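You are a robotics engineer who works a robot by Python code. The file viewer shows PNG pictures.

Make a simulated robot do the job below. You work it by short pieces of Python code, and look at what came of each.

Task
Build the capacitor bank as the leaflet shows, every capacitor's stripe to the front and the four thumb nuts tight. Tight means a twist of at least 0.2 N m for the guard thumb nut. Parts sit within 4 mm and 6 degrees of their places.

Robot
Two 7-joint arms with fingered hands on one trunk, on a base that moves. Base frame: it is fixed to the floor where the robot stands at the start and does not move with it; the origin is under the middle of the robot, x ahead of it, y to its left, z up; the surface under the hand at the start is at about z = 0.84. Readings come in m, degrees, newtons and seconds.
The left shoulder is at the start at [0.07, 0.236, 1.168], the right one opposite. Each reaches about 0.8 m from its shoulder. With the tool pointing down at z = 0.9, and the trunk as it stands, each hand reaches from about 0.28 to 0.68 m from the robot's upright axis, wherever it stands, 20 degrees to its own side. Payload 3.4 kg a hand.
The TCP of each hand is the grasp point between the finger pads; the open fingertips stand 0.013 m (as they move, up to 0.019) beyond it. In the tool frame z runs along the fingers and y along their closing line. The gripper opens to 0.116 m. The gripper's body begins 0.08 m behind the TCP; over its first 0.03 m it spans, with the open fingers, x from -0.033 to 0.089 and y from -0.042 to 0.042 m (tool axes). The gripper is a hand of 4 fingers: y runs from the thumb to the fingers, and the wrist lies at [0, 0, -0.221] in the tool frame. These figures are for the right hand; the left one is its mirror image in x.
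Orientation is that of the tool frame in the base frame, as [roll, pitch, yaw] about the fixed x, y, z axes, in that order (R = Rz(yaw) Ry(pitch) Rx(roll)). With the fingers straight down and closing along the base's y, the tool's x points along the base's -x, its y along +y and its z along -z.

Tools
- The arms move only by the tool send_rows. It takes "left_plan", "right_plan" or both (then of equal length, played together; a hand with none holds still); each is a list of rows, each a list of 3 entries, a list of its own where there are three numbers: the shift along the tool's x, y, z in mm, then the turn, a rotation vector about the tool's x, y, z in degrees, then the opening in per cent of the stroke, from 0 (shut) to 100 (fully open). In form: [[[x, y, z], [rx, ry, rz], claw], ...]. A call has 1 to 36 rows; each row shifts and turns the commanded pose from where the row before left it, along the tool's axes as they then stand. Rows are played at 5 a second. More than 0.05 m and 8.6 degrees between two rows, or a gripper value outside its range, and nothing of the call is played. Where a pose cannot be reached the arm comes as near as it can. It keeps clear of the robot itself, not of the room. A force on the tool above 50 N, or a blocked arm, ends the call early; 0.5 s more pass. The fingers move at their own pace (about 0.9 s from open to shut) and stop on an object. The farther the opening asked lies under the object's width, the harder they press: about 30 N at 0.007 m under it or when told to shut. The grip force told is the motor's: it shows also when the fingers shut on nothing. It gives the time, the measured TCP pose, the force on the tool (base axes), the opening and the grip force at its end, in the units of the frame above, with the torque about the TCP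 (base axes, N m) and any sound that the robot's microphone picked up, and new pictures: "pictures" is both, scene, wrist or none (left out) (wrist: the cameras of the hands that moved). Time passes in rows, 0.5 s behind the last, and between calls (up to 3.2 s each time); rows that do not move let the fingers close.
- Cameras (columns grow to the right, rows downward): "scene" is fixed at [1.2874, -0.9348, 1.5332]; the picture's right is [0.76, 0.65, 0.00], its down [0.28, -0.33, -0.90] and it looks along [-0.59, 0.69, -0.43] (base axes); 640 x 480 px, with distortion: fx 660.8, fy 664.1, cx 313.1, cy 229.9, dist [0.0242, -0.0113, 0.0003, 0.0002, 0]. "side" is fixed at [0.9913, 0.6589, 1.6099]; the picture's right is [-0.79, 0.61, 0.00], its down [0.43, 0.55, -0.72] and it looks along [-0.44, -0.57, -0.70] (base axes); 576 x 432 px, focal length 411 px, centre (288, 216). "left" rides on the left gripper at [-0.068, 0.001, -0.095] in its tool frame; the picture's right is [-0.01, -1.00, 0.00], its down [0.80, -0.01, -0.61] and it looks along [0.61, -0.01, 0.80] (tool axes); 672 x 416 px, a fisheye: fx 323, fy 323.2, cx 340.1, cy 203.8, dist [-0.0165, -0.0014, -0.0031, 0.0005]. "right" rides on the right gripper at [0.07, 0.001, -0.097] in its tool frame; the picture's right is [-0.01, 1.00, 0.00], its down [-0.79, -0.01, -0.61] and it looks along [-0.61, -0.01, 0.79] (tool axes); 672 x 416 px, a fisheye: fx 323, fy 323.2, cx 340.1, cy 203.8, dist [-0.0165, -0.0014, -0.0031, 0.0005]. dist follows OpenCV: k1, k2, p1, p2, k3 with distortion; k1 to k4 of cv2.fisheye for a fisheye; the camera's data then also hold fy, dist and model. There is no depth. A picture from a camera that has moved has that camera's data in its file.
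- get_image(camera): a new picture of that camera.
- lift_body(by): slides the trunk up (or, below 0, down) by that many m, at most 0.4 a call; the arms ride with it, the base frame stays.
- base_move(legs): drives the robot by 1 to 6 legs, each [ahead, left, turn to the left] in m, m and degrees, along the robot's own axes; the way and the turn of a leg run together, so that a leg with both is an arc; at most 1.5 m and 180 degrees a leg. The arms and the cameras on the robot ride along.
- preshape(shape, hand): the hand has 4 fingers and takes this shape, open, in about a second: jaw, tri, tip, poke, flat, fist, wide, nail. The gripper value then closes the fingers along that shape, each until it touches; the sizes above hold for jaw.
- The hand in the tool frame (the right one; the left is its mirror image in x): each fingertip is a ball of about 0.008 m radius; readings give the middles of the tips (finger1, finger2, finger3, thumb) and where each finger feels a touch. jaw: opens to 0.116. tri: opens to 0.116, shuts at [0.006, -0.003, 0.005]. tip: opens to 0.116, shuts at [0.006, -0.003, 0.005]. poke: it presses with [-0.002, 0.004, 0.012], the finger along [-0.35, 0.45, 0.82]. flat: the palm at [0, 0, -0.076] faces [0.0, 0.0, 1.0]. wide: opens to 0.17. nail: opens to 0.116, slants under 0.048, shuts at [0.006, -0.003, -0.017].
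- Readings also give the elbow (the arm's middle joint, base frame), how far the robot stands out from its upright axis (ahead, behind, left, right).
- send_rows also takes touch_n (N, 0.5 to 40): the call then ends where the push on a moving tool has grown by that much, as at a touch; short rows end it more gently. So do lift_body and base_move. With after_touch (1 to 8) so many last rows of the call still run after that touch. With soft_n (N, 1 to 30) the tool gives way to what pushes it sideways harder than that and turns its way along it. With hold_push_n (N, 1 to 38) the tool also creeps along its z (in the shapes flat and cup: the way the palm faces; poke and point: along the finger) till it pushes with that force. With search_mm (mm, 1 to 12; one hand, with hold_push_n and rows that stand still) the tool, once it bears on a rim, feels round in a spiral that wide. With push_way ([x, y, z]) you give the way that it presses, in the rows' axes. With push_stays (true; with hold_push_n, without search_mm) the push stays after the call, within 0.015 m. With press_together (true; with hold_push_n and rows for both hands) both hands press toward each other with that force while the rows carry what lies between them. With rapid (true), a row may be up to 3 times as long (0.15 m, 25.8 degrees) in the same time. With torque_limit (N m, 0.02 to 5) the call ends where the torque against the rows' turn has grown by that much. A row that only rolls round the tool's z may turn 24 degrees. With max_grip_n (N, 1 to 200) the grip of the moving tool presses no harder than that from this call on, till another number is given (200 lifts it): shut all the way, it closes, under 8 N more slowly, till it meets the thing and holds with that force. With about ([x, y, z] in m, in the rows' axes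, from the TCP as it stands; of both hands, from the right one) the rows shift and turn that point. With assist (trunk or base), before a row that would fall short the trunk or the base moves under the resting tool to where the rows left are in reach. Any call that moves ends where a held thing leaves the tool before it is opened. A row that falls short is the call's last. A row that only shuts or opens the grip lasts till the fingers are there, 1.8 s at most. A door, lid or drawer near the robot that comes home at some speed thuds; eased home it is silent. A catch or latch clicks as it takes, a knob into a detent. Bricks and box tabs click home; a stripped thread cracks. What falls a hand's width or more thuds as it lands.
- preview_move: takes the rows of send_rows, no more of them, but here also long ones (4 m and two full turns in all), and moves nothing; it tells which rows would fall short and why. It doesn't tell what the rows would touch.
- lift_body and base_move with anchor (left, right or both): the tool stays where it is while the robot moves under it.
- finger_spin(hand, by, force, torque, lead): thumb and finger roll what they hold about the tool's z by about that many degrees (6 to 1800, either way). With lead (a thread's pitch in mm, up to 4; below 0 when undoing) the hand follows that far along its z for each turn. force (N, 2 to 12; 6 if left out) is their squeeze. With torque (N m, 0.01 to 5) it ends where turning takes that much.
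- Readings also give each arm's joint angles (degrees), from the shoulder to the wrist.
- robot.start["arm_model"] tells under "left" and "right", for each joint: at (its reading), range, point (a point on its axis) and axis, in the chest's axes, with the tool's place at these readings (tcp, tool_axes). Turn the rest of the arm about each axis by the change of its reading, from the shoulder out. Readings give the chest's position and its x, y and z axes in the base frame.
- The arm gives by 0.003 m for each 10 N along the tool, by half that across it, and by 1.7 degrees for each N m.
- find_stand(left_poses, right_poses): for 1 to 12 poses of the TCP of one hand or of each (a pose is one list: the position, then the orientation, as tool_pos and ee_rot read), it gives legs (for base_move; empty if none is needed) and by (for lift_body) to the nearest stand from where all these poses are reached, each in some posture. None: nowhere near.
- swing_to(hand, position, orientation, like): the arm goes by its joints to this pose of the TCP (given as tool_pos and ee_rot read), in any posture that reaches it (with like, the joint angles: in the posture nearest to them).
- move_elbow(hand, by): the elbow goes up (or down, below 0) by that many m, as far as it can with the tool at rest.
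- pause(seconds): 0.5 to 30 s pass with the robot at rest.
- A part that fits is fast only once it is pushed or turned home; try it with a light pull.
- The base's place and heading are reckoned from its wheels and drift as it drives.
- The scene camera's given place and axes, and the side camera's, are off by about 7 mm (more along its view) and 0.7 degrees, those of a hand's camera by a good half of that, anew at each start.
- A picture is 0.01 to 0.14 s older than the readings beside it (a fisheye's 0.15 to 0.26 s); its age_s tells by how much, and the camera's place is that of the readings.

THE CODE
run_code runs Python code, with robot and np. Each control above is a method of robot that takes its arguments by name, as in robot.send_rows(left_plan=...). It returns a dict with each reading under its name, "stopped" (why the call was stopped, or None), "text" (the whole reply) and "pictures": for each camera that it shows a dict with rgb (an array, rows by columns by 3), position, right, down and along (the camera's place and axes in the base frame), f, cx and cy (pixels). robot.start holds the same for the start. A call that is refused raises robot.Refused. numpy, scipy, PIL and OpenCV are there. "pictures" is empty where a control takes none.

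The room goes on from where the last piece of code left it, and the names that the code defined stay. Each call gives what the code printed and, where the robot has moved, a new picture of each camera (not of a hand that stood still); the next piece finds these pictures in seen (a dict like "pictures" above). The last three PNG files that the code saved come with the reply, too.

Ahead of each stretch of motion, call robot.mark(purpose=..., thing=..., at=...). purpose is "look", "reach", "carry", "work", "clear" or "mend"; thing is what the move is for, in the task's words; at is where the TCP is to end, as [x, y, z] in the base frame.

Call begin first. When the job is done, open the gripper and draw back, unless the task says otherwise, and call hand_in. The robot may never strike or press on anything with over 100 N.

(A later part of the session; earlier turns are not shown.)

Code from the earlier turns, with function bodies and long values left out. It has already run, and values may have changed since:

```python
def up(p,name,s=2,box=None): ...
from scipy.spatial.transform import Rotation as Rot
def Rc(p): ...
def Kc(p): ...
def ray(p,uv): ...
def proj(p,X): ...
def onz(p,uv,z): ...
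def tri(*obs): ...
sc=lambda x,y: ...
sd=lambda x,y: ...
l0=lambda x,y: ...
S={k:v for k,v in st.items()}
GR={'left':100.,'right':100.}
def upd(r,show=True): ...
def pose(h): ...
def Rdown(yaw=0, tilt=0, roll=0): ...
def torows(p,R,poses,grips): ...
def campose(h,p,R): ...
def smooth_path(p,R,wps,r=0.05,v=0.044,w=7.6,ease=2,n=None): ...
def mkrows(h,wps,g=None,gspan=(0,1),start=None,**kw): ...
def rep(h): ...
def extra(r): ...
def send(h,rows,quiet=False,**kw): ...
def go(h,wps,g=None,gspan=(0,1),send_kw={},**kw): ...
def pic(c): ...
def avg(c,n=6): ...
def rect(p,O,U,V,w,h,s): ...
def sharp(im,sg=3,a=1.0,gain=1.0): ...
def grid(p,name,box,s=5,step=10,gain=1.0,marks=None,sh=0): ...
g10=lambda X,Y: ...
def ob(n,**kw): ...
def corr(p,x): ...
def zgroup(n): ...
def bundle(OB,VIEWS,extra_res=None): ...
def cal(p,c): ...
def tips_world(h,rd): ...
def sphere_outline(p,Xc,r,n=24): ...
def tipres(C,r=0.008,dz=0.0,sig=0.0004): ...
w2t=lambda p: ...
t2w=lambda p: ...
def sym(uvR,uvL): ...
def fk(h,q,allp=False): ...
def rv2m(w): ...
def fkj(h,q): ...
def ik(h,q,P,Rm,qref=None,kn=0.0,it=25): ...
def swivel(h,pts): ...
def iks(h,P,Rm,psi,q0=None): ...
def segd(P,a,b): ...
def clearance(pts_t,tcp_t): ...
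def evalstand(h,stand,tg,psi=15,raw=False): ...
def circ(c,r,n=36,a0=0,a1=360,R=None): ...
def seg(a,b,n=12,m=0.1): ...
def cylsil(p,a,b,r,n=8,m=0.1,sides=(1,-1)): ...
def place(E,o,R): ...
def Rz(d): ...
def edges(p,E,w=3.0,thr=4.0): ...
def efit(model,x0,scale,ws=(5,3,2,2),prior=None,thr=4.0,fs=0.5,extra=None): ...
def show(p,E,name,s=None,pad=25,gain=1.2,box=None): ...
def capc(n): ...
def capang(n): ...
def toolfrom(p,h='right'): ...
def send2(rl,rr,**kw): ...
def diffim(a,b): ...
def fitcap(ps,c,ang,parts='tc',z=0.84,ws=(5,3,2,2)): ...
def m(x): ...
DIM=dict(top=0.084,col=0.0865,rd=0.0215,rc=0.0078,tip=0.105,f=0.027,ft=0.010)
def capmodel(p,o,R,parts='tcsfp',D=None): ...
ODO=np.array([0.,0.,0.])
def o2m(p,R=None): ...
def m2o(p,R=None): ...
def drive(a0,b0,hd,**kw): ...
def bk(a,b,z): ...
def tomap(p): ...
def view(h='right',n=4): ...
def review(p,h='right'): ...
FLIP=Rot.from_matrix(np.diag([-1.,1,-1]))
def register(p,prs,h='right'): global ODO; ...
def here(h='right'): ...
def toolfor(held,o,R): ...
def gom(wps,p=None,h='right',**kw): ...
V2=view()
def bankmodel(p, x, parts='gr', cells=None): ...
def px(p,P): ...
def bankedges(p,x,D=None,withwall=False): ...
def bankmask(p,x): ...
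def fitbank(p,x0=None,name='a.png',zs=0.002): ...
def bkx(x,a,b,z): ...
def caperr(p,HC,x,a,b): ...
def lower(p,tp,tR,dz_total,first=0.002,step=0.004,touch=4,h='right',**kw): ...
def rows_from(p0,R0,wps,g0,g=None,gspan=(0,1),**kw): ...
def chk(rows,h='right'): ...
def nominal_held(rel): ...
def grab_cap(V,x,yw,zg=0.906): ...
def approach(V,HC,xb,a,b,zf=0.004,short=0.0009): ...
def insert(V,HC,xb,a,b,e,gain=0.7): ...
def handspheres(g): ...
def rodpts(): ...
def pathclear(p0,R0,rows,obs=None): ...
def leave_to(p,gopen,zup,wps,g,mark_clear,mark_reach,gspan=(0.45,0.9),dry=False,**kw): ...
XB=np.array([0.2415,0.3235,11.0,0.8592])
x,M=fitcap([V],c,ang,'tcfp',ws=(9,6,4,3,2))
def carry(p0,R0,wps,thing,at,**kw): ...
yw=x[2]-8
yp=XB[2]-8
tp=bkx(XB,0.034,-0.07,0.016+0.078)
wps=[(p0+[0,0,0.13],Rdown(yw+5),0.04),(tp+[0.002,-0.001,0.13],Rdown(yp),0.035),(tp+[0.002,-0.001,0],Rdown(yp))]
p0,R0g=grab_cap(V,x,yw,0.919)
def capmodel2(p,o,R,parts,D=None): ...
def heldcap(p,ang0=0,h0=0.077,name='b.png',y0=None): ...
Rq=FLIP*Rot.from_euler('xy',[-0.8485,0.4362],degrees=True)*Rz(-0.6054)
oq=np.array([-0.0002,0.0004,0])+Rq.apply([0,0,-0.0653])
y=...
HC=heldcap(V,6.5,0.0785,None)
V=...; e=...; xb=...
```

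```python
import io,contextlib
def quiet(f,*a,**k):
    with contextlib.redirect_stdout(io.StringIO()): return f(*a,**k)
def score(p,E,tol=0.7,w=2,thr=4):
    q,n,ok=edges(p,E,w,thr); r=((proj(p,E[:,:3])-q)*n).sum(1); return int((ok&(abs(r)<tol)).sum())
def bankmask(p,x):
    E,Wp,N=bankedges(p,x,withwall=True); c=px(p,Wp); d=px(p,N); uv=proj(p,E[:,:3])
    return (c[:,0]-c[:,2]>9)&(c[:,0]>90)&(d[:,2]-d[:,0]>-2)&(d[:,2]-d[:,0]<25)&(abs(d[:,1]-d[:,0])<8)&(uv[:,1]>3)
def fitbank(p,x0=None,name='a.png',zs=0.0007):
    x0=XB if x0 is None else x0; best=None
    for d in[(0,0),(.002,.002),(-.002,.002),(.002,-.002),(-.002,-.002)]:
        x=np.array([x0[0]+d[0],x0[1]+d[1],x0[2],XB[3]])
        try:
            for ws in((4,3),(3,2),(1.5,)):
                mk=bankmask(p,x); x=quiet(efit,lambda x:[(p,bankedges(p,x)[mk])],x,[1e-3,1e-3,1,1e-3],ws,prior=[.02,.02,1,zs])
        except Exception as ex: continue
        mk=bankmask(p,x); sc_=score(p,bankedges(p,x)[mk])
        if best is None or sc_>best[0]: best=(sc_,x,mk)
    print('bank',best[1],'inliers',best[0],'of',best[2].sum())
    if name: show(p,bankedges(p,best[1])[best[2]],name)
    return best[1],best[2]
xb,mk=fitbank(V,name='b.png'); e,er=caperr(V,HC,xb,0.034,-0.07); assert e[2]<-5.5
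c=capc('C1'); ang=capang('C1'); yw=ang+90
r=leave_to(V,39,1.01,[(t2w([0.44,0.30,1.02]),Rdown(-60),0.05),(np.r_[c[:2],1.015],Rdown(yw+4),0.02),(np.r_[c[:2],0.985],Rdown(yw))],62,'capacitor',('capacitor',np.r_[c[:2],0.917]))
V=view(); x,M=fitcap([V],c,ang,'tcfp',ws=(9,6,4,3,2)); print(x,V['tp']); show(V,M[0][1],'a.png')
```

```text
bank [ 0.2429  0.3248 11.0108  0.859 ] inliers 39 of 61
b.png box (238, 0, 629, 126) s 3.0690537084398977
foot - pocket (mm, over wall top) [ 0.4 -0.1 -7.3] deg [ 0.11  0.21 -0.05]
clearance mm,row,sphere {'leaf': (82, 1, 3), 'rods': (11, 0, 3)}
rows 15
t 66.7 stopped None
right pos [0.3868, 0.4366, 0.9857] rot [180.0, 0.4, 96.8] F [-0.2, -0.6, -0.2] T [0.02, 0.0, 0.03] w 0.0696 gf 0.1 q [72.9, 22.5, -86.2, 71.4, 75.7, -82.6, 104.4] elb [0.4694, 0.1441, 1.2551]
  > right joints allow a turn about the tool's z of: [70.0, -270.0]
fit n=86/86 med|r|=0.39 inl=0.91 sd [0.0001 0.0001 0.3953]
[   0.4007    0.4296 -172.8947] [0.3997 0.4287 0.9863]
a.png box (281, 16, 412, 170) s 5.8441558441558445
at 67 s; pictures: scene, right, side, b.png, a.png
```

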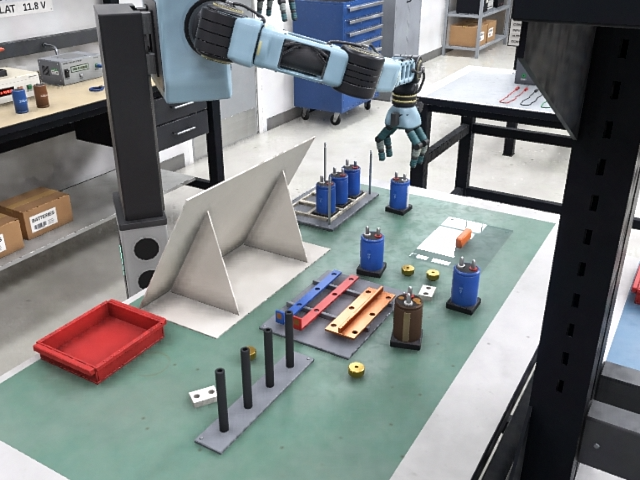

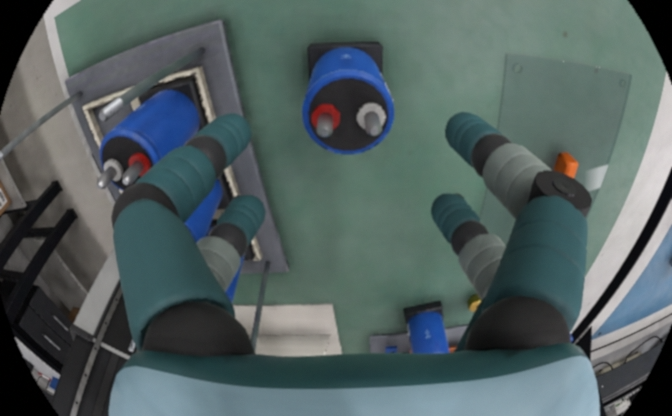

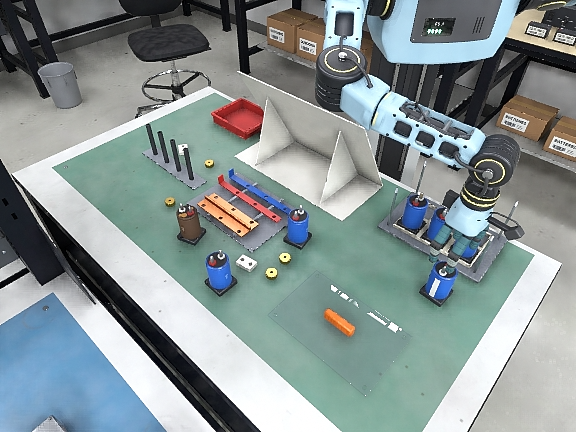

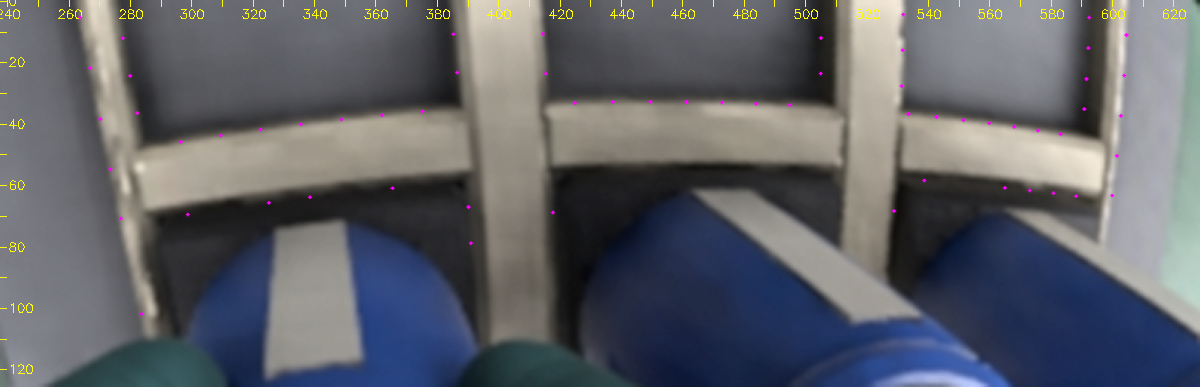

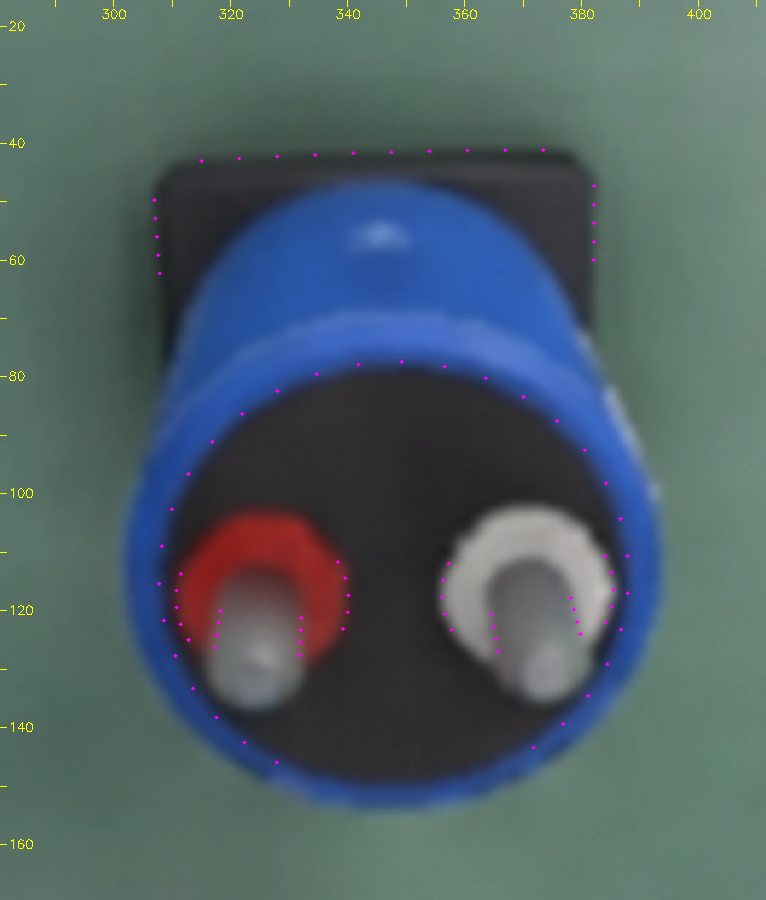

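```python
yw=x[2]+90; yp=XB[2]+90
p0=np.r_[x[:2],0.919]; tp=bkx(XB,-0.034,0.07,0.016+0.078)
wps=[(p0+[0,0,0.025],Rdown(yw),0.012),(p0+[0,-0.005,0.15],Rdown(yw+65),0.05),(tp+[0.002,-0.001,0.118],Rdown(yp-8),0.03),(tp+[0.001,-0.001,0.07],Rdown(yp),0.01),(tp+[0.001,-0.001,0],Rdown(yp))]
rows=rows_from(p0,Rdown(yw),wps,30,w=8.2); pathclear(p0,Rdown(yw),rows)
p0,R0g=grab_cap(V,x,yw,0.919)
r=carry(p0,R0g,wps,'capacitor',tp-[0,0,0.023],ease=3)
V=view(); xb,mk=fitbank(V,XB); HC=heldcap(V,-90,0.077); caperr(V,HC,xb,-0.034,0.07); print(V['tp'],tp)
```

```text
clearance mm,row,sphere {'leaf': (201, 26, 28), 'rods': (16, 26, 8)}
t 69.6 stopped None
right pos [0.3875, 0.4358, 0.9187] rot [179.8, -0.4, 98.3] F [-0.5, -0.1, 1.2] T [0.0, 0.03, 0.01] w 0.0342 gf 21.0 q [67.7, 19.4, -89.6, 64.2, 73.5, -74.1, 100.4] elb [0.4549, 0.1465, 1.2297]
  > right joints allow a turn about the tool's z of: [70.0, -270.0]
[[0.0188, 0.0228, 0.0042], [-0.0192, 0.0233, 0.0044], [-0.0196, -0.0221, 0.0045], [0.0196, -0.0214, 0.0033]]
rows 28
clearance mm,row,sphere {'leaf': (201, 27, 28), 'rods': (16, 27, 8)}
t 75.7 stopped None
right pos [0.1832, 0.3876, 0.9531] rot [179.8, 0.1, -78.1] F [-0.2, -0.7, -1.5] T [0.01, 0.01, 0.01] w 0.0341 gf 30.1 q [74.5, 6.8, -100.6, 86.6, 74.9, -76.7, -47.2] elb [0.4048, 0.1902, 1.2506]
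  > right joints allow a turn about the tool's z of: [250.0, -120.0]
bank [0.2409 0.3213 9.9717 0.8601] inliers 20 of 23
a.png box (158, 0, 420, 123) s 4.580152671755725
fit n=87/84 med|r|=0.28 inl=0.74 sd [0.0001 0.     0.0002 0.102  0.0905 0.9815]
fit n=101/104 med|r|=0.20 inl=0.84 sd [0.0001 0.     0.0002 0.0916 0.0857 0.3364]
held cap [ -0.0004   0.0003   0.0778  -0.7447   0.6132 -90.11  ]
b.png box (264, 37, 435, 256) s 4.109589041095891
foot - pocket (mm, over wall top) [-3.7 -2.7 17.6] deg [-0.45 -0.47  0.54]
[0.1917 0.3812 0.9554] [0.1948 0.3857 0.9532]
at 76 s; pictures: scene, right, side, a.png, b.png
```

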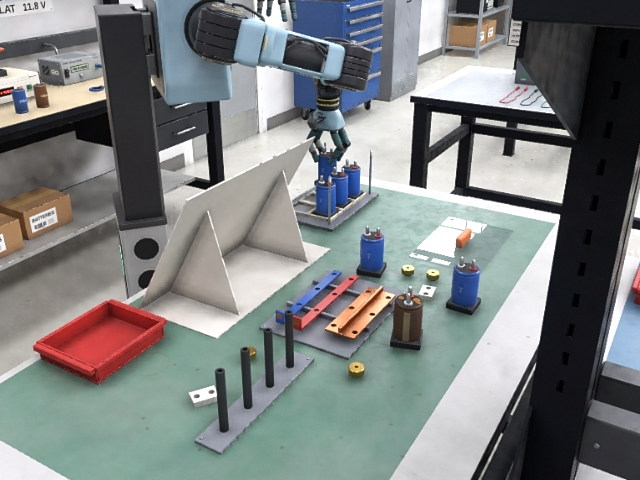

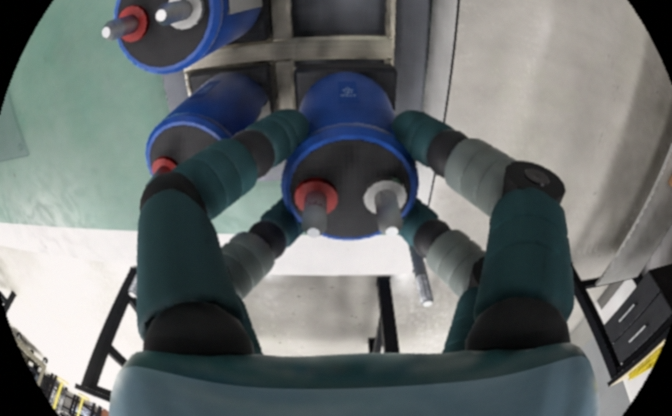

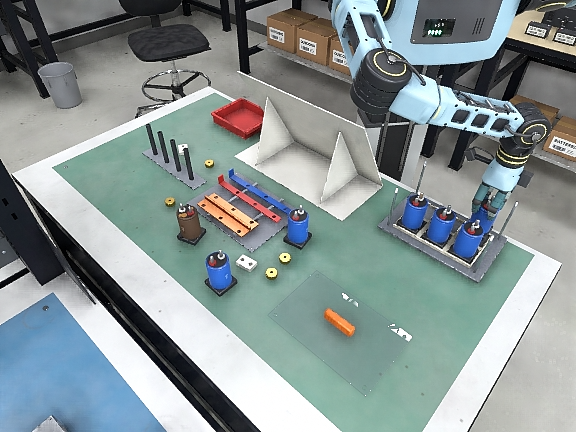

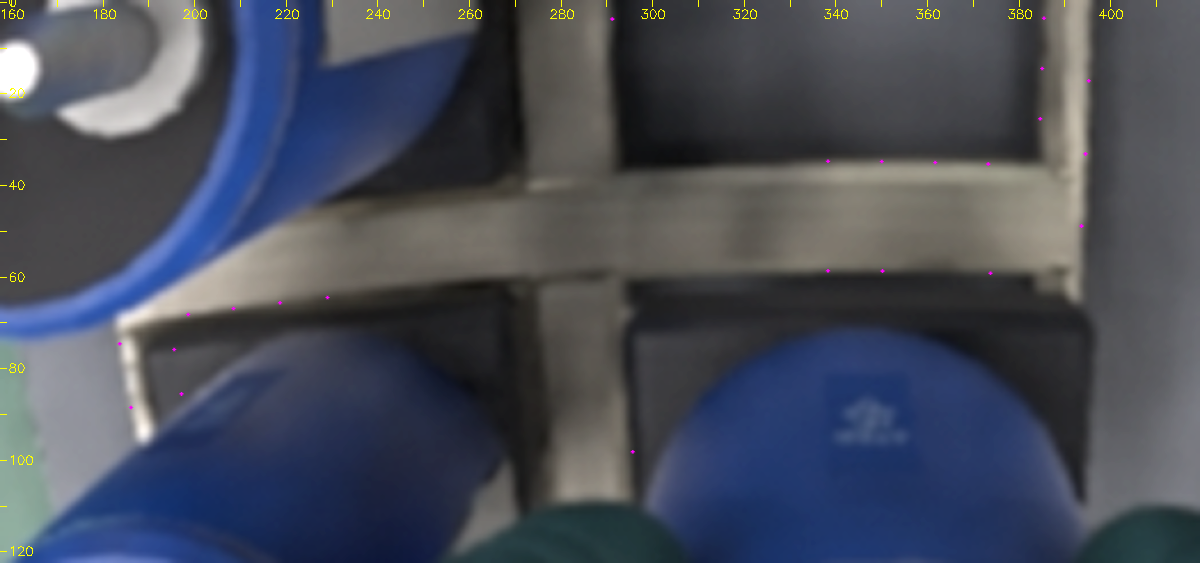

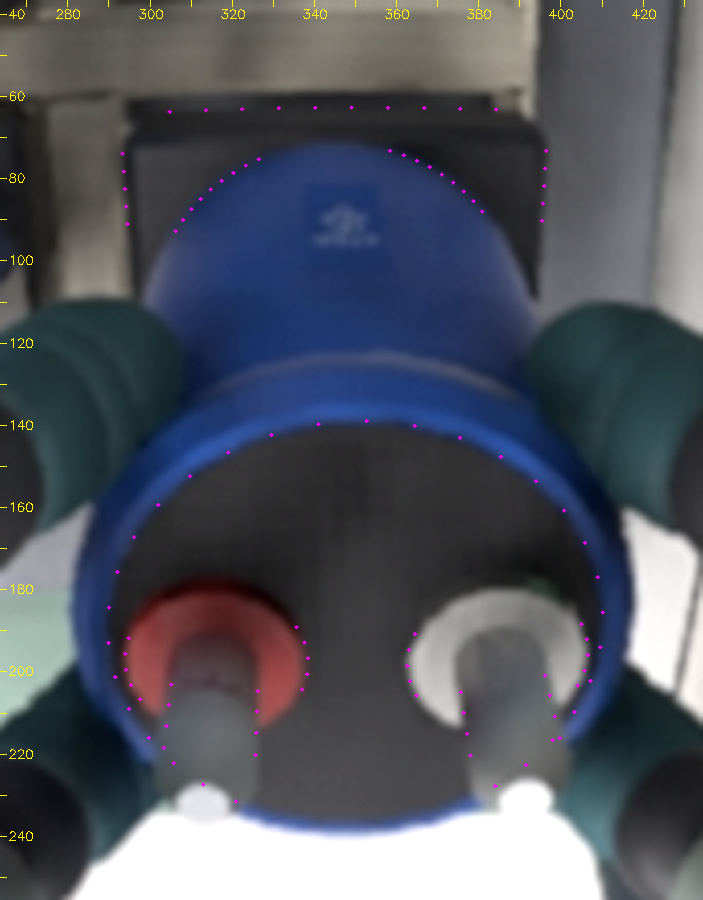

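```python
def bankmask(p,x):
    E,Wp,N=bankedges(p,x,withwall=True); c=px(p,Wp); d=px(p,N); uv=proj(p,E[:,:3])
    return (c[:,0]-c[:,2]>4)&(c[:,0]>60)&(d[:,2]-d[:,0]>-3)&(d[:,2]-d[:,0]<20)&(abs(d[:,1]-d[:,0])<8)&(uv[:,1]>3)&(c[:,0]-d[:,0]>15)
xb,mk=fitbank(V,XB); e,er=caperr(V,HC,xb,-0.034,0.07)
if abs(xb[2]-XB[2])<0.7:
    V,xb,e,er=approach(V,HC,xb,-0.034,0.07)
    if max(abs(e[:2]))<3 and e[2]>1.5 and abs(xb[2]-XB[2])<0.7: V,xb,e,er=insert(V,HC,xb,-0.034,0.07,e)
```

```text
bank [ 0.2412  0.3225 11.4704  0.8597] inliers 29 of 36
a.png box (185, 0, 419, 129) s 5.128205128205129
foot - pocket (mm, over wall top) [-2.5 -2.9 17.9] deg [-0.45 -0.47 -0.96]
t 77.0 stopped None
right pos [0.1862, 0.3893, 0.9398] rot [179.4, 0.8, -76.7] F [0.0, -0.3, -1.3] T [-0.02, 0.0, -0.02] w 0.034 gf 30.6 q [73.1, 6.8, -101.2, 84.8, 73.8, -74.7, -49.8] elb [0.4067, 0.1882, 1.2428]
  > right joints allow a turn about the tool's z of: [250.0, -120.0]
bank [ 0.2405  0.3231 11.5421  0.8567] inliers 29 of 38
a.png box (181, 0, 432, 128) s 4.780876494023905
foot - pocket (mm, over wall top) [0.9 1.4 5.1] deg [ 0.21 -0.02  0.38]
t 78.7 stopped stopped in row 5 (right hand): the force on the tool changed by as much as was asked; the commanded pose now lies on the row's line, as far along as the tool got
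right pos [0.1869, 0.3878, 0.9289] rot [179.4, 0.6, -77.2] F [1.5, 0.4, -0.2] T [-0.05, -0.11, -0.02] w 0.034 gf 29.5 q [72.0, 6.3, -101.8, 83.7, 72.9, -74.1, -49.3] elb [0.4056, 0.188, 1.2395]
  > right joints allow a turn about the tool's z of: [250.0, -120.0]
  > stopped in row 5 (right hand): the force on the tool changed by as much as was asked; the commanded pose now lies on the row's line, as far along as the tool got
sank mm 10.9
bank [ 0.2409  0.3216 10.9916  0.8591] inliers 28 of 42
a.png box (143, 0, 433, 127) s 4.137931034482759
foot - pocket (mm, over wall top) [-0.8  1.1 -7.4] deg [ 0.05 -0.09  0.34]
at 79 s; pictures: scene, right, side, a.png
```

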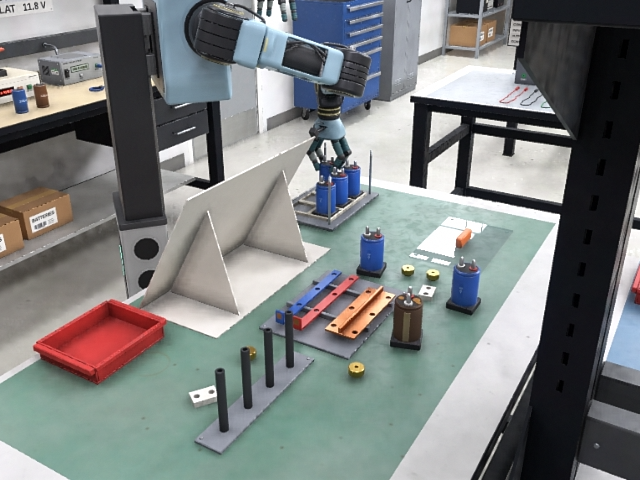

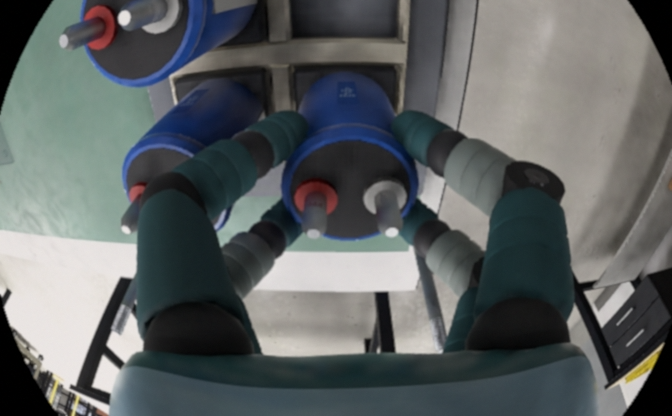

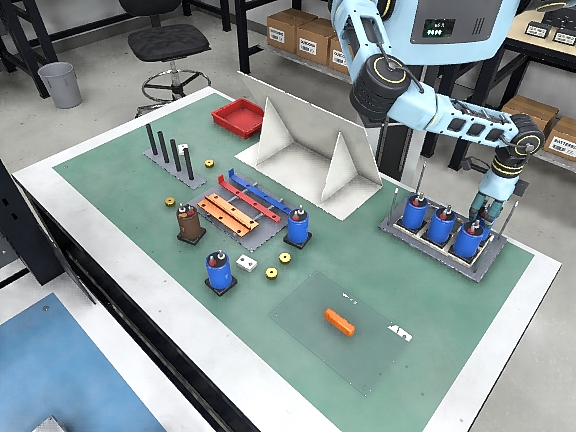

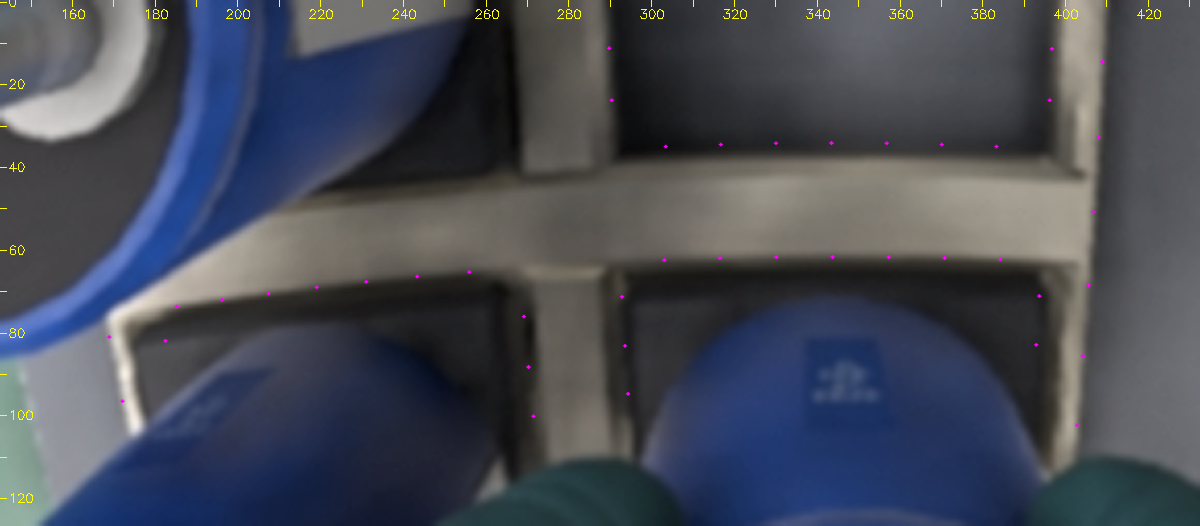

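```python
def armsim(p0,R0,rows,q=None,h='right',verbose=True):
    x,y,hd=S['robot x, y, heading']; Rb=Rz(hd+ODO[2]); o=o2m(np.array(S['chest position']))+Rb.apply([0.004,0,-0.003])
    q=np.array(S[h+'_joint angles']) if q is None else q; p,R=np.array(p0),R0; worst=(9,0); qs=[]; Dm=0
    q,e=ik(h,q,Rb.inv().apply(p-o),(Rb.inv()*R).as_matrix())
    for i,(d,w,g) in enumerate(rows):
        p=p+R.apply(np.array(d)/1000); R=R*Rot.from_rotvec(np.radians(w))
        q,e=ik(h,q,Rb.inv().apply(p-o),(Rb.inv()*R).as_matrix()); pts=fkj(h,q)[2]; Dm=max(Dm,np.linalg.norm(pts[5]-pts[1])); qs.append(q)
        c=clearance(w2t(Rb.apply(pts)+o),w2t(p+R.apply([0,0,-0.1])))
        if c<worst[0]: worst=(c,i)
    if verbose: print('arm clearance mm %.0f row %d'%(worst[0]*1000,worst[1]),'Dmax %.3f'%Dm,'q end',q.round(),'psi %.0f'%swivel(h,pts),'elbow',w2t(Rb.apply(pts[3])+o))
    return worst[0],q
def leave_to(p,gopen,zup,wps,g,mark_clear,mark_reach,gspan=(0.45,0.9),dry=False,**kw):
    rows=rows_from(p['tp'],p['tR'],[(np.r_[p['tp'][:2],zup],p['tR'],0.02)]+wps,gopen,g,gspan,w=8.2,**kw); chk(rows)
    cl=pathclear(p['tp'],p['tR'],rows); print('rows',len(rows)); ac,q=armsim(p['tp'],p['tR'],rows)
    if dry: return rows
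    assert cl['leaf'][0]>20 and ac>0.03
    robot.mark(purpose='clear',thing=mark_clear,at=[float(v) for v in m2o(np.r_[p['tp'][:2],zup])])
    send('right',[[[0,0,0],[0,0,0],gopen]],quiet=True)
    robot.mark(purpose='reach',thing=mark_reach[0],at=[float(v) for v in m2o(mark_reach[1])])
    return send('right',rows)
c=capc('C4'); ang=capang('C4'); yw=ang+90
r=leave_to(V,39,1.025,[(t2w([0.48,0.17,1.03]),Rdown(yw-4),0.08),(np.r_[c[:2],1.02],Rdown(yw),0.02),(np.r_[c[:2],0.985],Rdown(yw))],62,'capacitor',('capacitor',np.r_[c[:2],0.917]))
V=view(); x,M=fitcap([V],c,ang,'tcfp',ws=(9,6,4,3,2)); print(x,V['tp']); show(V,M[0][1],'a.png')
```

```text
clearance mm,row,sphere {'leaf': (73, 10, 21), 'rods': (17, 0, 8)}
rows 15
arm clearance mm 78 row 0 Dmax 0.461 q end [  79.   93. -103.  123.   77.  -70. -110.] psi 11 elbow [ 0.4798 -0.2695  1.3179]
t 85.2 stopped None
right pos [0.5447, 0.1257, 0.9837] rot [-179.8, -0.3, -66.5] F [0.5, 1.0, -0.9] T [0.0, 0.01, 0.02] w 0.0712 gf 0.0 q [75.3, 92.5, -99.9, 121.4, 76.8, -69.0, -110.2] elb [0.532, -0.1569, 1.3207]
  > right joints allow a turn about the tool's z of: [280.0, -60.0]
fit n=85/86 med|r|=0.28 inl=0.93 sd [0.0001 0.0001 0.4356]
[ 0.5423  0.1135 21.4968] [0.5472 0.1127 0.9852]
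a.png box (288, 23, 419, 179) s 5.769230769230769
at 85 s; pictures: scene, right, side, a.png
```

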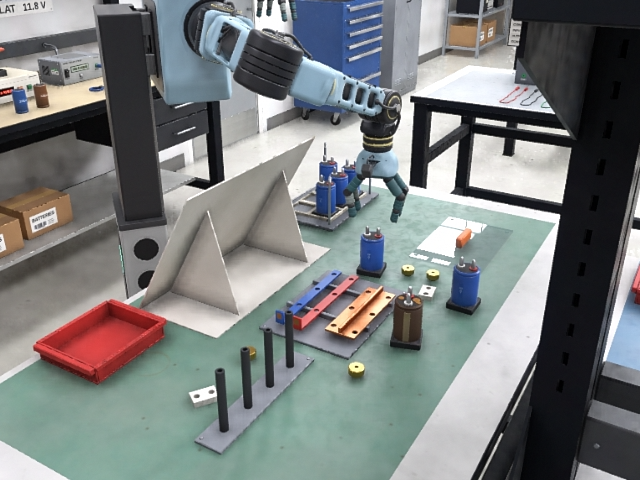

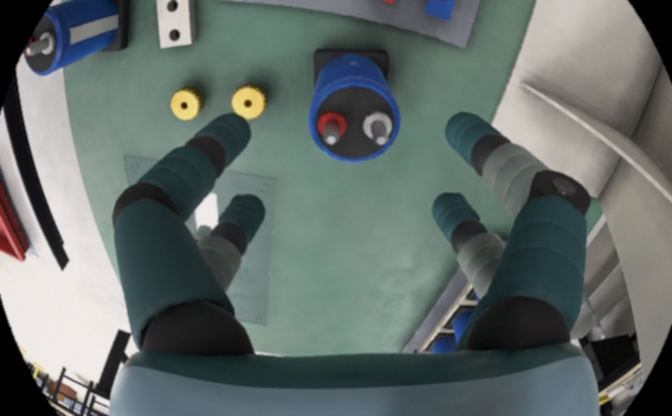

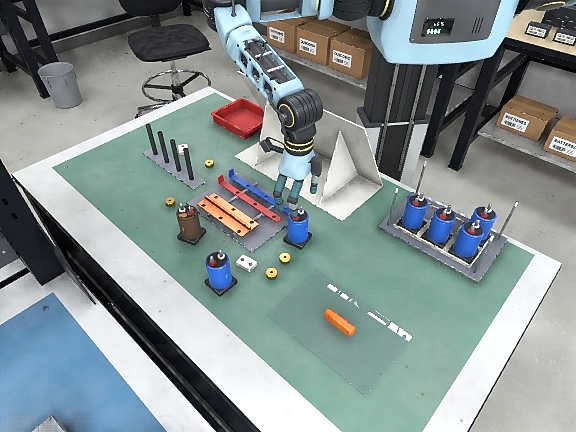

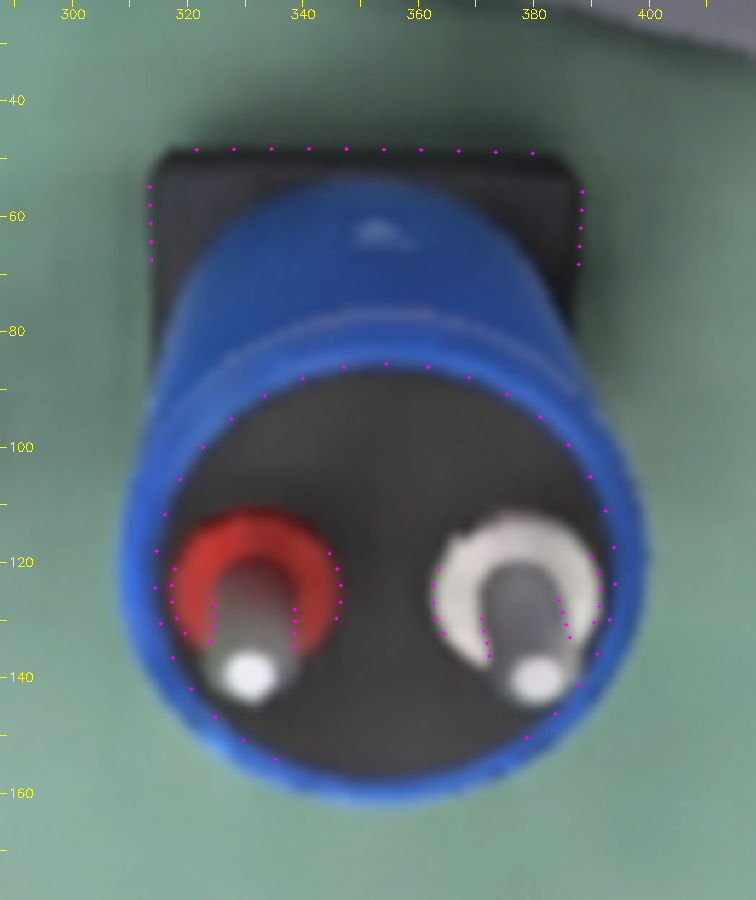

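```python
VC4=V
def carry(p0,R0,wps,thing,at,dry=False,**kw):
    rows=rows_from(p0,R0,wps,GR['right'],w=8.2,**kw); print('rows',len(rows)); cl=pathclear(p0,R0,rows); ac,q=armsim(p0,R0,rows); assert cl['leaf'][0]>20 and ac>0.03
    if dry: return rows
    chk(rows); robot.mark(purpose='carry',thing=thing,at=[float(v) for v in m2o(at)]); return send('right',rows)
yw=x[2]+90; yp=XB[2]+90
p0=np.r_[x[:2],0.919]; tp=bkx(XB,-0.034,0.0,0.016+0.078)
wps=[(p0+[0,0,0.13],Rdown(yw),0.07),(t2w([0.44,0.21,1.072]),Rdown(yp+4),0.06),(tp+[0.002,-0.001,0.115],Rdown(yp),0.028),(tp+[0.002,-0.001,0],Rdown(yp))]
carry(p0,Rdown(yw),wps,'',tp,dry=True)
p0,R0g=grab_cap(V,x,yw,0.919)
r=carry(p0,R0g,wps,'capacitor',tp-[0,0,0.023],ease=3)
V=view(); xb,mk=fitbank(V,XB); HC=heldcap(V,-90,0.077); caperr(V,HC,xb,-0.034,0.0); print(V['tp'],tp)
```

```text
rows 16
clearance mm,row,sphere {'leaf': (53, 5, 21), 'rods': (74, 15, 28)}
arm clearance mm 85 row 15 Dmax 0.398 q end [  74.   17. -102.  105.   70.  -78.  -39.] psi -4 elbow [0.4777 0.0593 1.2459]
t 88.2 stopped None
right pos [0.5363, 0.1284, 0.9174] rot [-180.0, 0.0, -67.1] F [-0.3, 0.1, 0.3] T [-0.02, -0.03, 0.01] w 0.0355 gf 20.9 q [68.1, 85.5, -104.4, 115.1, 71.1, -58.3, -105.9] elb [0.5377, -0.1279, 1.3038]
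  > right joints allow a turn about the tool's z of: [270.0, -60.0]
[[0.0188, 0.025, 0.004], [-0.0187, 0.02, 0.0027], [-0.0183, -0.0209, 0.003], [0.02, -0.0249, 0.0037]]
rows 17
clearance mm,row,sphere {'leaf': (62, 6, 21), 'rods': (74, 16, 28)}
arm clearance mm 82 row 16 Dmax 0.398 q end [  72.   17. -101.  105.   69.  -79.  -40.] psi -5 elbow [0.4777 0.0578 1.2417]
t 92.2 stopped None
right pos [0.2008, 0.3219, 0.9552] rot [-179.8, 0.2, -77.6] F [0.0, -0.3, -1.2] T [0.03, 0.01, 0.02] w 0.0356 gf 30.3 q [75.3, 16.9, -103.8, 104.8, 70.9, -76.6, -38.6] elb [0.4522, 0.1648, 1.2557]
  > right joints allow a turn about the tool's z of: [250.0, -130.0]
bank [ 0.2423  0.3228 10.0708  0.8559] inliers 28 of 32
a.png box (180, 0, 425, 85) s 4.8979591836734695
fit n=85/84 med|r|=0.33 inl=0.71 sd [0.0001 0.     0.0002 0.1043 0.0923 1.05  ]
fit n=103/104 med|r|=0.25 inl=0.82 sd [0.0001 0.0001 0.0002 0.0915 0.0809 0.3466]
held cap [  0.003   -0.0003   0.076   -1.7556  -0.2013 -94.1092]
b.png box (262, 32, 435, 254) s 4.054054054054054
foot - pocket (mm, over wall top) [ 1.4 -1.2 24.4] deg [ 0.63 -1.8  -3.15]
[0.2072 0.3176 0.9563] [0.2081 0.317  0.9532]
at 92 s; pictures: scene, right, side, a.png, b.png
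```

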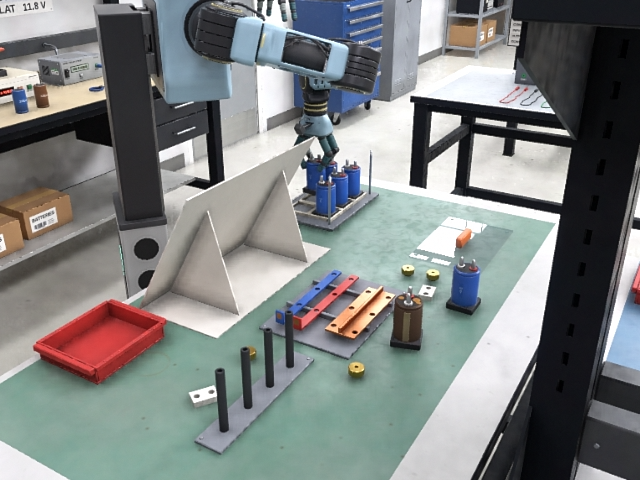

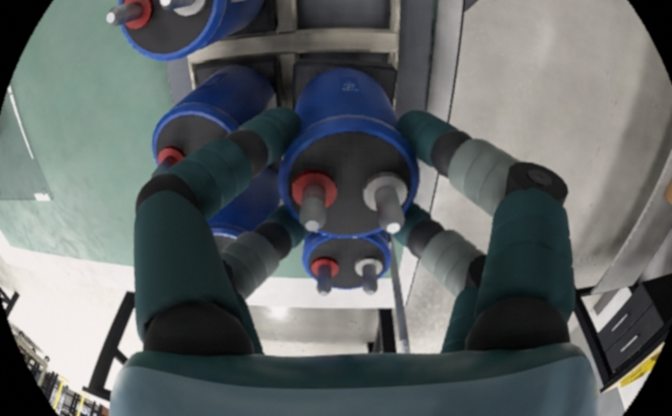

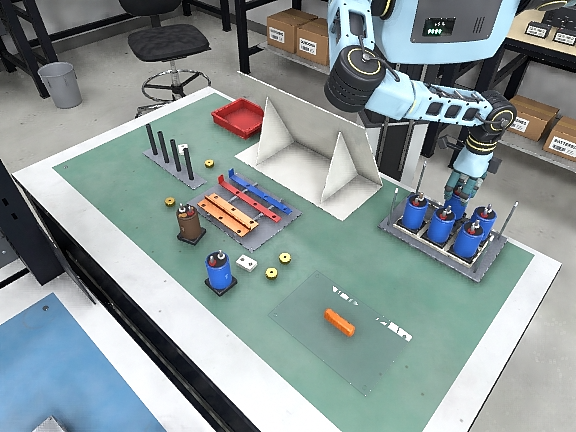

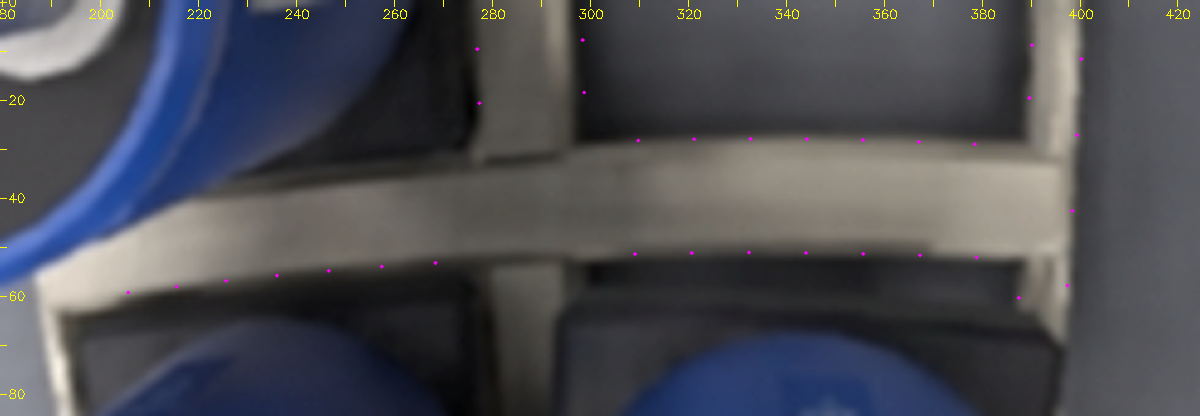

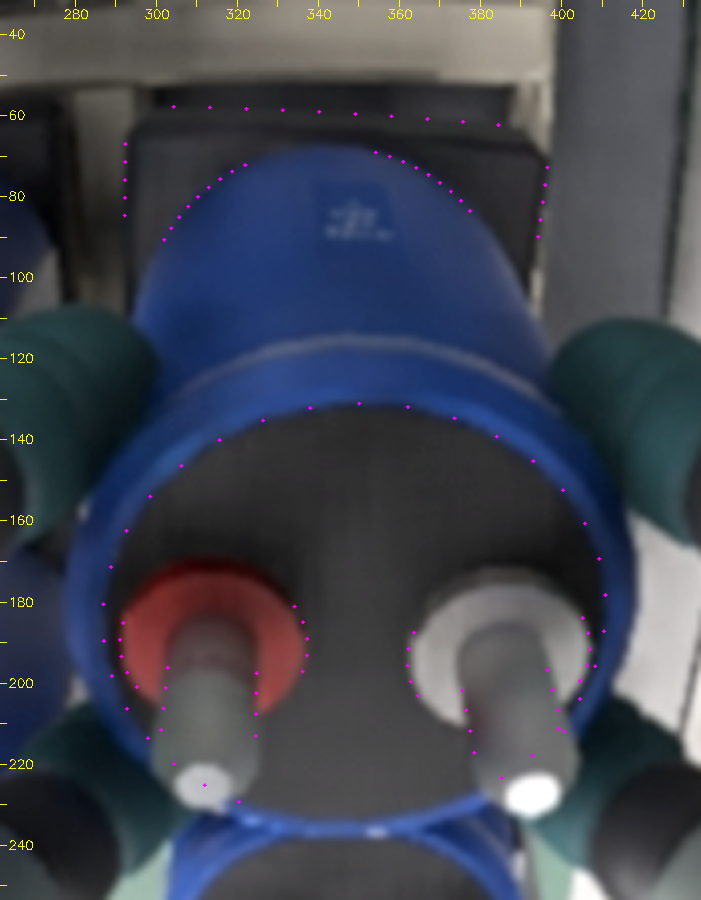

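```python
def fitbank(p,x0=None,name='a.png',zs=0.0003,ys=0.15):
    x0=XB if x0 is None else x0; best=None
    ex=lambda x:np.r_[np.full(16,(x[3]-XB[3])/zs),np.full(16,(x[2]-XB[2])/ys)]*0.5/4
    for d in[(0,0),(.002,.002),(-.002,.002),(.002,-.002),(-.002,-.002)]:
        x=np.array([x0[0]+d[0],x0[1]+d[1],XB[2],XB[3]])
        try:
            for ws in((4,3),(3,2),(1.5,)):
                mk=bankmask(p,x); x=quiet(efit,lambda x:[(p,bankedges(p,x)[mk])],x,[1e-3,1e-3,1,1e-3],ws,prior=[.02,.02,1,.01],extra=ex)
        except Exception as e_: continue
        mk=bankmask(p,x); sc_=score(p,bankedges(p,x)[mk])
        if best is None or sc_>best[0]: best=(sc_,x,mk)
    print('bank',best[1],'inliers',best[0],'of',best[2].sum())
    if name: show(p,bankedges(p,best[1])[best[2]],name)
    return best[1],best[2]
XB[2]=11.05
xb,mk=fitbank(V,XB); e,er=caperr(V,HC,xb,-0.034,0.0)
V,xb,e,er=approach(V,HC,xb,-0.034,0.0)
if max(abs(e[:2]))<3 and e[2]>1.5: V,xb,e,er=insert(V,HC,xb,-0.034,0.0,e)
```

```text
bank [ 0.2423  0.3228 10.9305  0.8591] inliers 26 of 35
a.png box (163, 0, 424, 107) s 4.597701149425287
foot - pocket (mm, over wall top) [ 1.3 -0.8 21.2] deg [ 0.63 -1.8  -4.01]
t 93.6 stopped None
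right pos [0.1992, 0.322, 0.9379] rot [178.2, -0.4, -73.8] F [-0.3, -0.1, -2.2] T [0.04, 0.0, 0.02] w 0.0357 gf 29.8 q [73.4, 17.0, -104.5, 102.0, 71.4, -73.9, -45.0] elb [0.4504, 0.1587, 1.2471]
  > right joints allow a turn about the tool's z of: [260.0, -130.0]
bank [ 0.2428  0.3232 10.9465  0.8593] inliers 20 of 34
a.png box (146, 0, 430, 224) s 4.017857142857143
foot - pocket (mm, over wall top) [-1.2 -1.4  3.7] deg [-0.27  0.25 -0.26]
t 95.4 stopped stopped in row 5 (right hand): the force on the tool changed by as much as was asked; the commanded pose now lies on the row's line, as far along as the tool got
right pos [0.1992, 0.3247, 0.9276] rot [178.5, -0.2, -73.3] F [0.9, 0.3, -1.1] T [0.02, -0.01, -0.02] w 0.0359 gf 30.0 q [72.5, 16.1, -105.3, 100.6, 70.0, -73.3, -45.4] elb [0.4449, 0.1608, 1.2441]
  > right joints allow a turn about the tool's z of: [260.0, -130.0]
  > stopped in row 5 (right hand): the force on the tool changed by as much as was asked; the commanded pose now lies on the row's line, as far along as the tool got
sank mm 10.3
bank [ 0.2402  0.3209 10.988   0.8591] inliers 23 of 37
a.png box (159, 0, 438, 228) s 3.9473684210526314
foot - pocket (mm, over wall top) [ 0.1  1.3 -5.2] deg [-0.05 -0.3   0.19]
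at 95 s; pictures: scene, right, side, a.png
```

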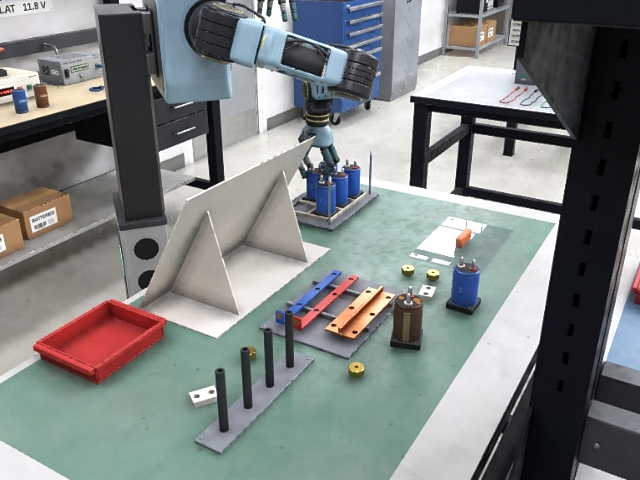

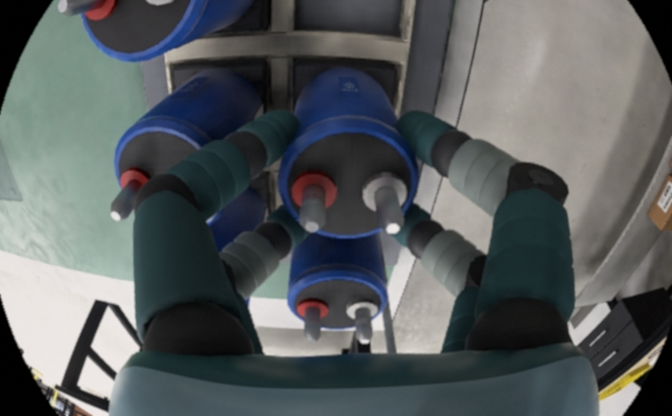

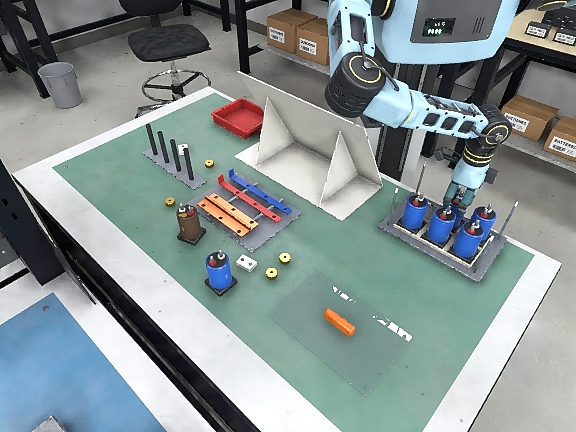

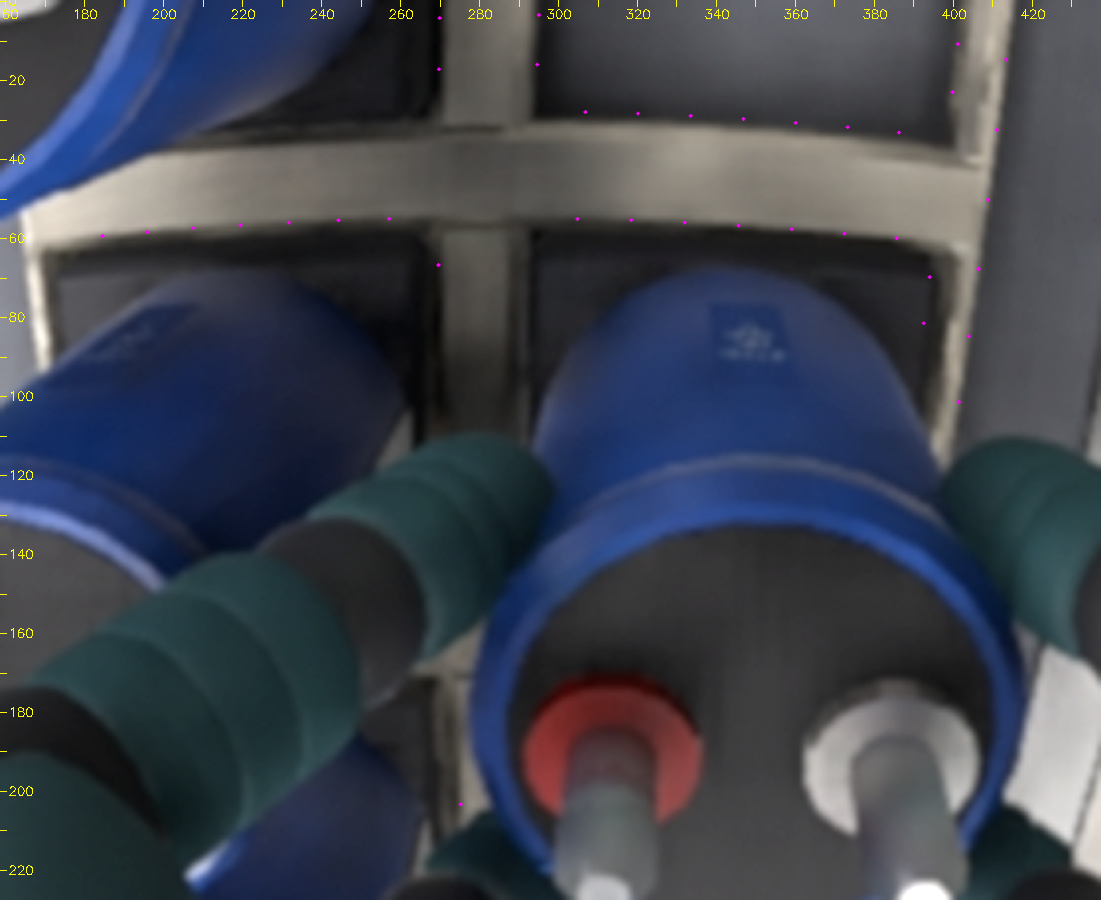

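```python
c=capc('C5'); ang=capang('C5'); yw=ang+90
r=leave_to(V,41,1.025,[(t2w([0.50,0.16,1.03]),Rdown(yw+2),0.08),(np.r_[c[:2],1.02],Rdown(yw),0.02),(np.r_[c[:2],0.985],Rdown(yw))],62,'capacitor',('capacitor',np.r_[c[:2],0.917]))
V=view(); x,M=fitcap([V],c,ang,'tcfp',ws=(12,9,6,4,3,2)); print(x,V['tp']); show(V,M[0][1],'a.png'); VC5=V
```

```text
clearance mm,row,sphere {'leaf': (59, 6, 28), 'rods': (48, 6, 18)}
rows 19
arm clearance mm 88 row 0 Dmax 0.523 q end [  79.   74. -100.   63.   97.  -71. -141.] psi 16 elbow [ 0.5255 -0.1878  1.304 ]
t 101.9 stopped None
right pos [0.765, 0.1325, 0.9816] rot [179.8, 0.1, -79.6] F [0.2, 0.3, -1.0] T [-0.02, 0.01, -0.03] w 0.0704 gf 0.1 q [74.0, 72.1, -94.8, 59.4, 96.4, -70.3, -142.2] elb [0.5542, -0.0672, 1.307]
  > right joints allow a turn about the tool's z of: [310.0, -30.0]
fit n=85/86 med|r|=0.30 inl=0.86 sd [0.0001 0.0001 0.3942]
[ 0.765   0.1162 10.9225] [0.768  0.1142 0.983 ]
a.png box (283, 21, 416, 179) s 5.69620253164557
at 102 s; pictures: scene, right, side, a.png
```

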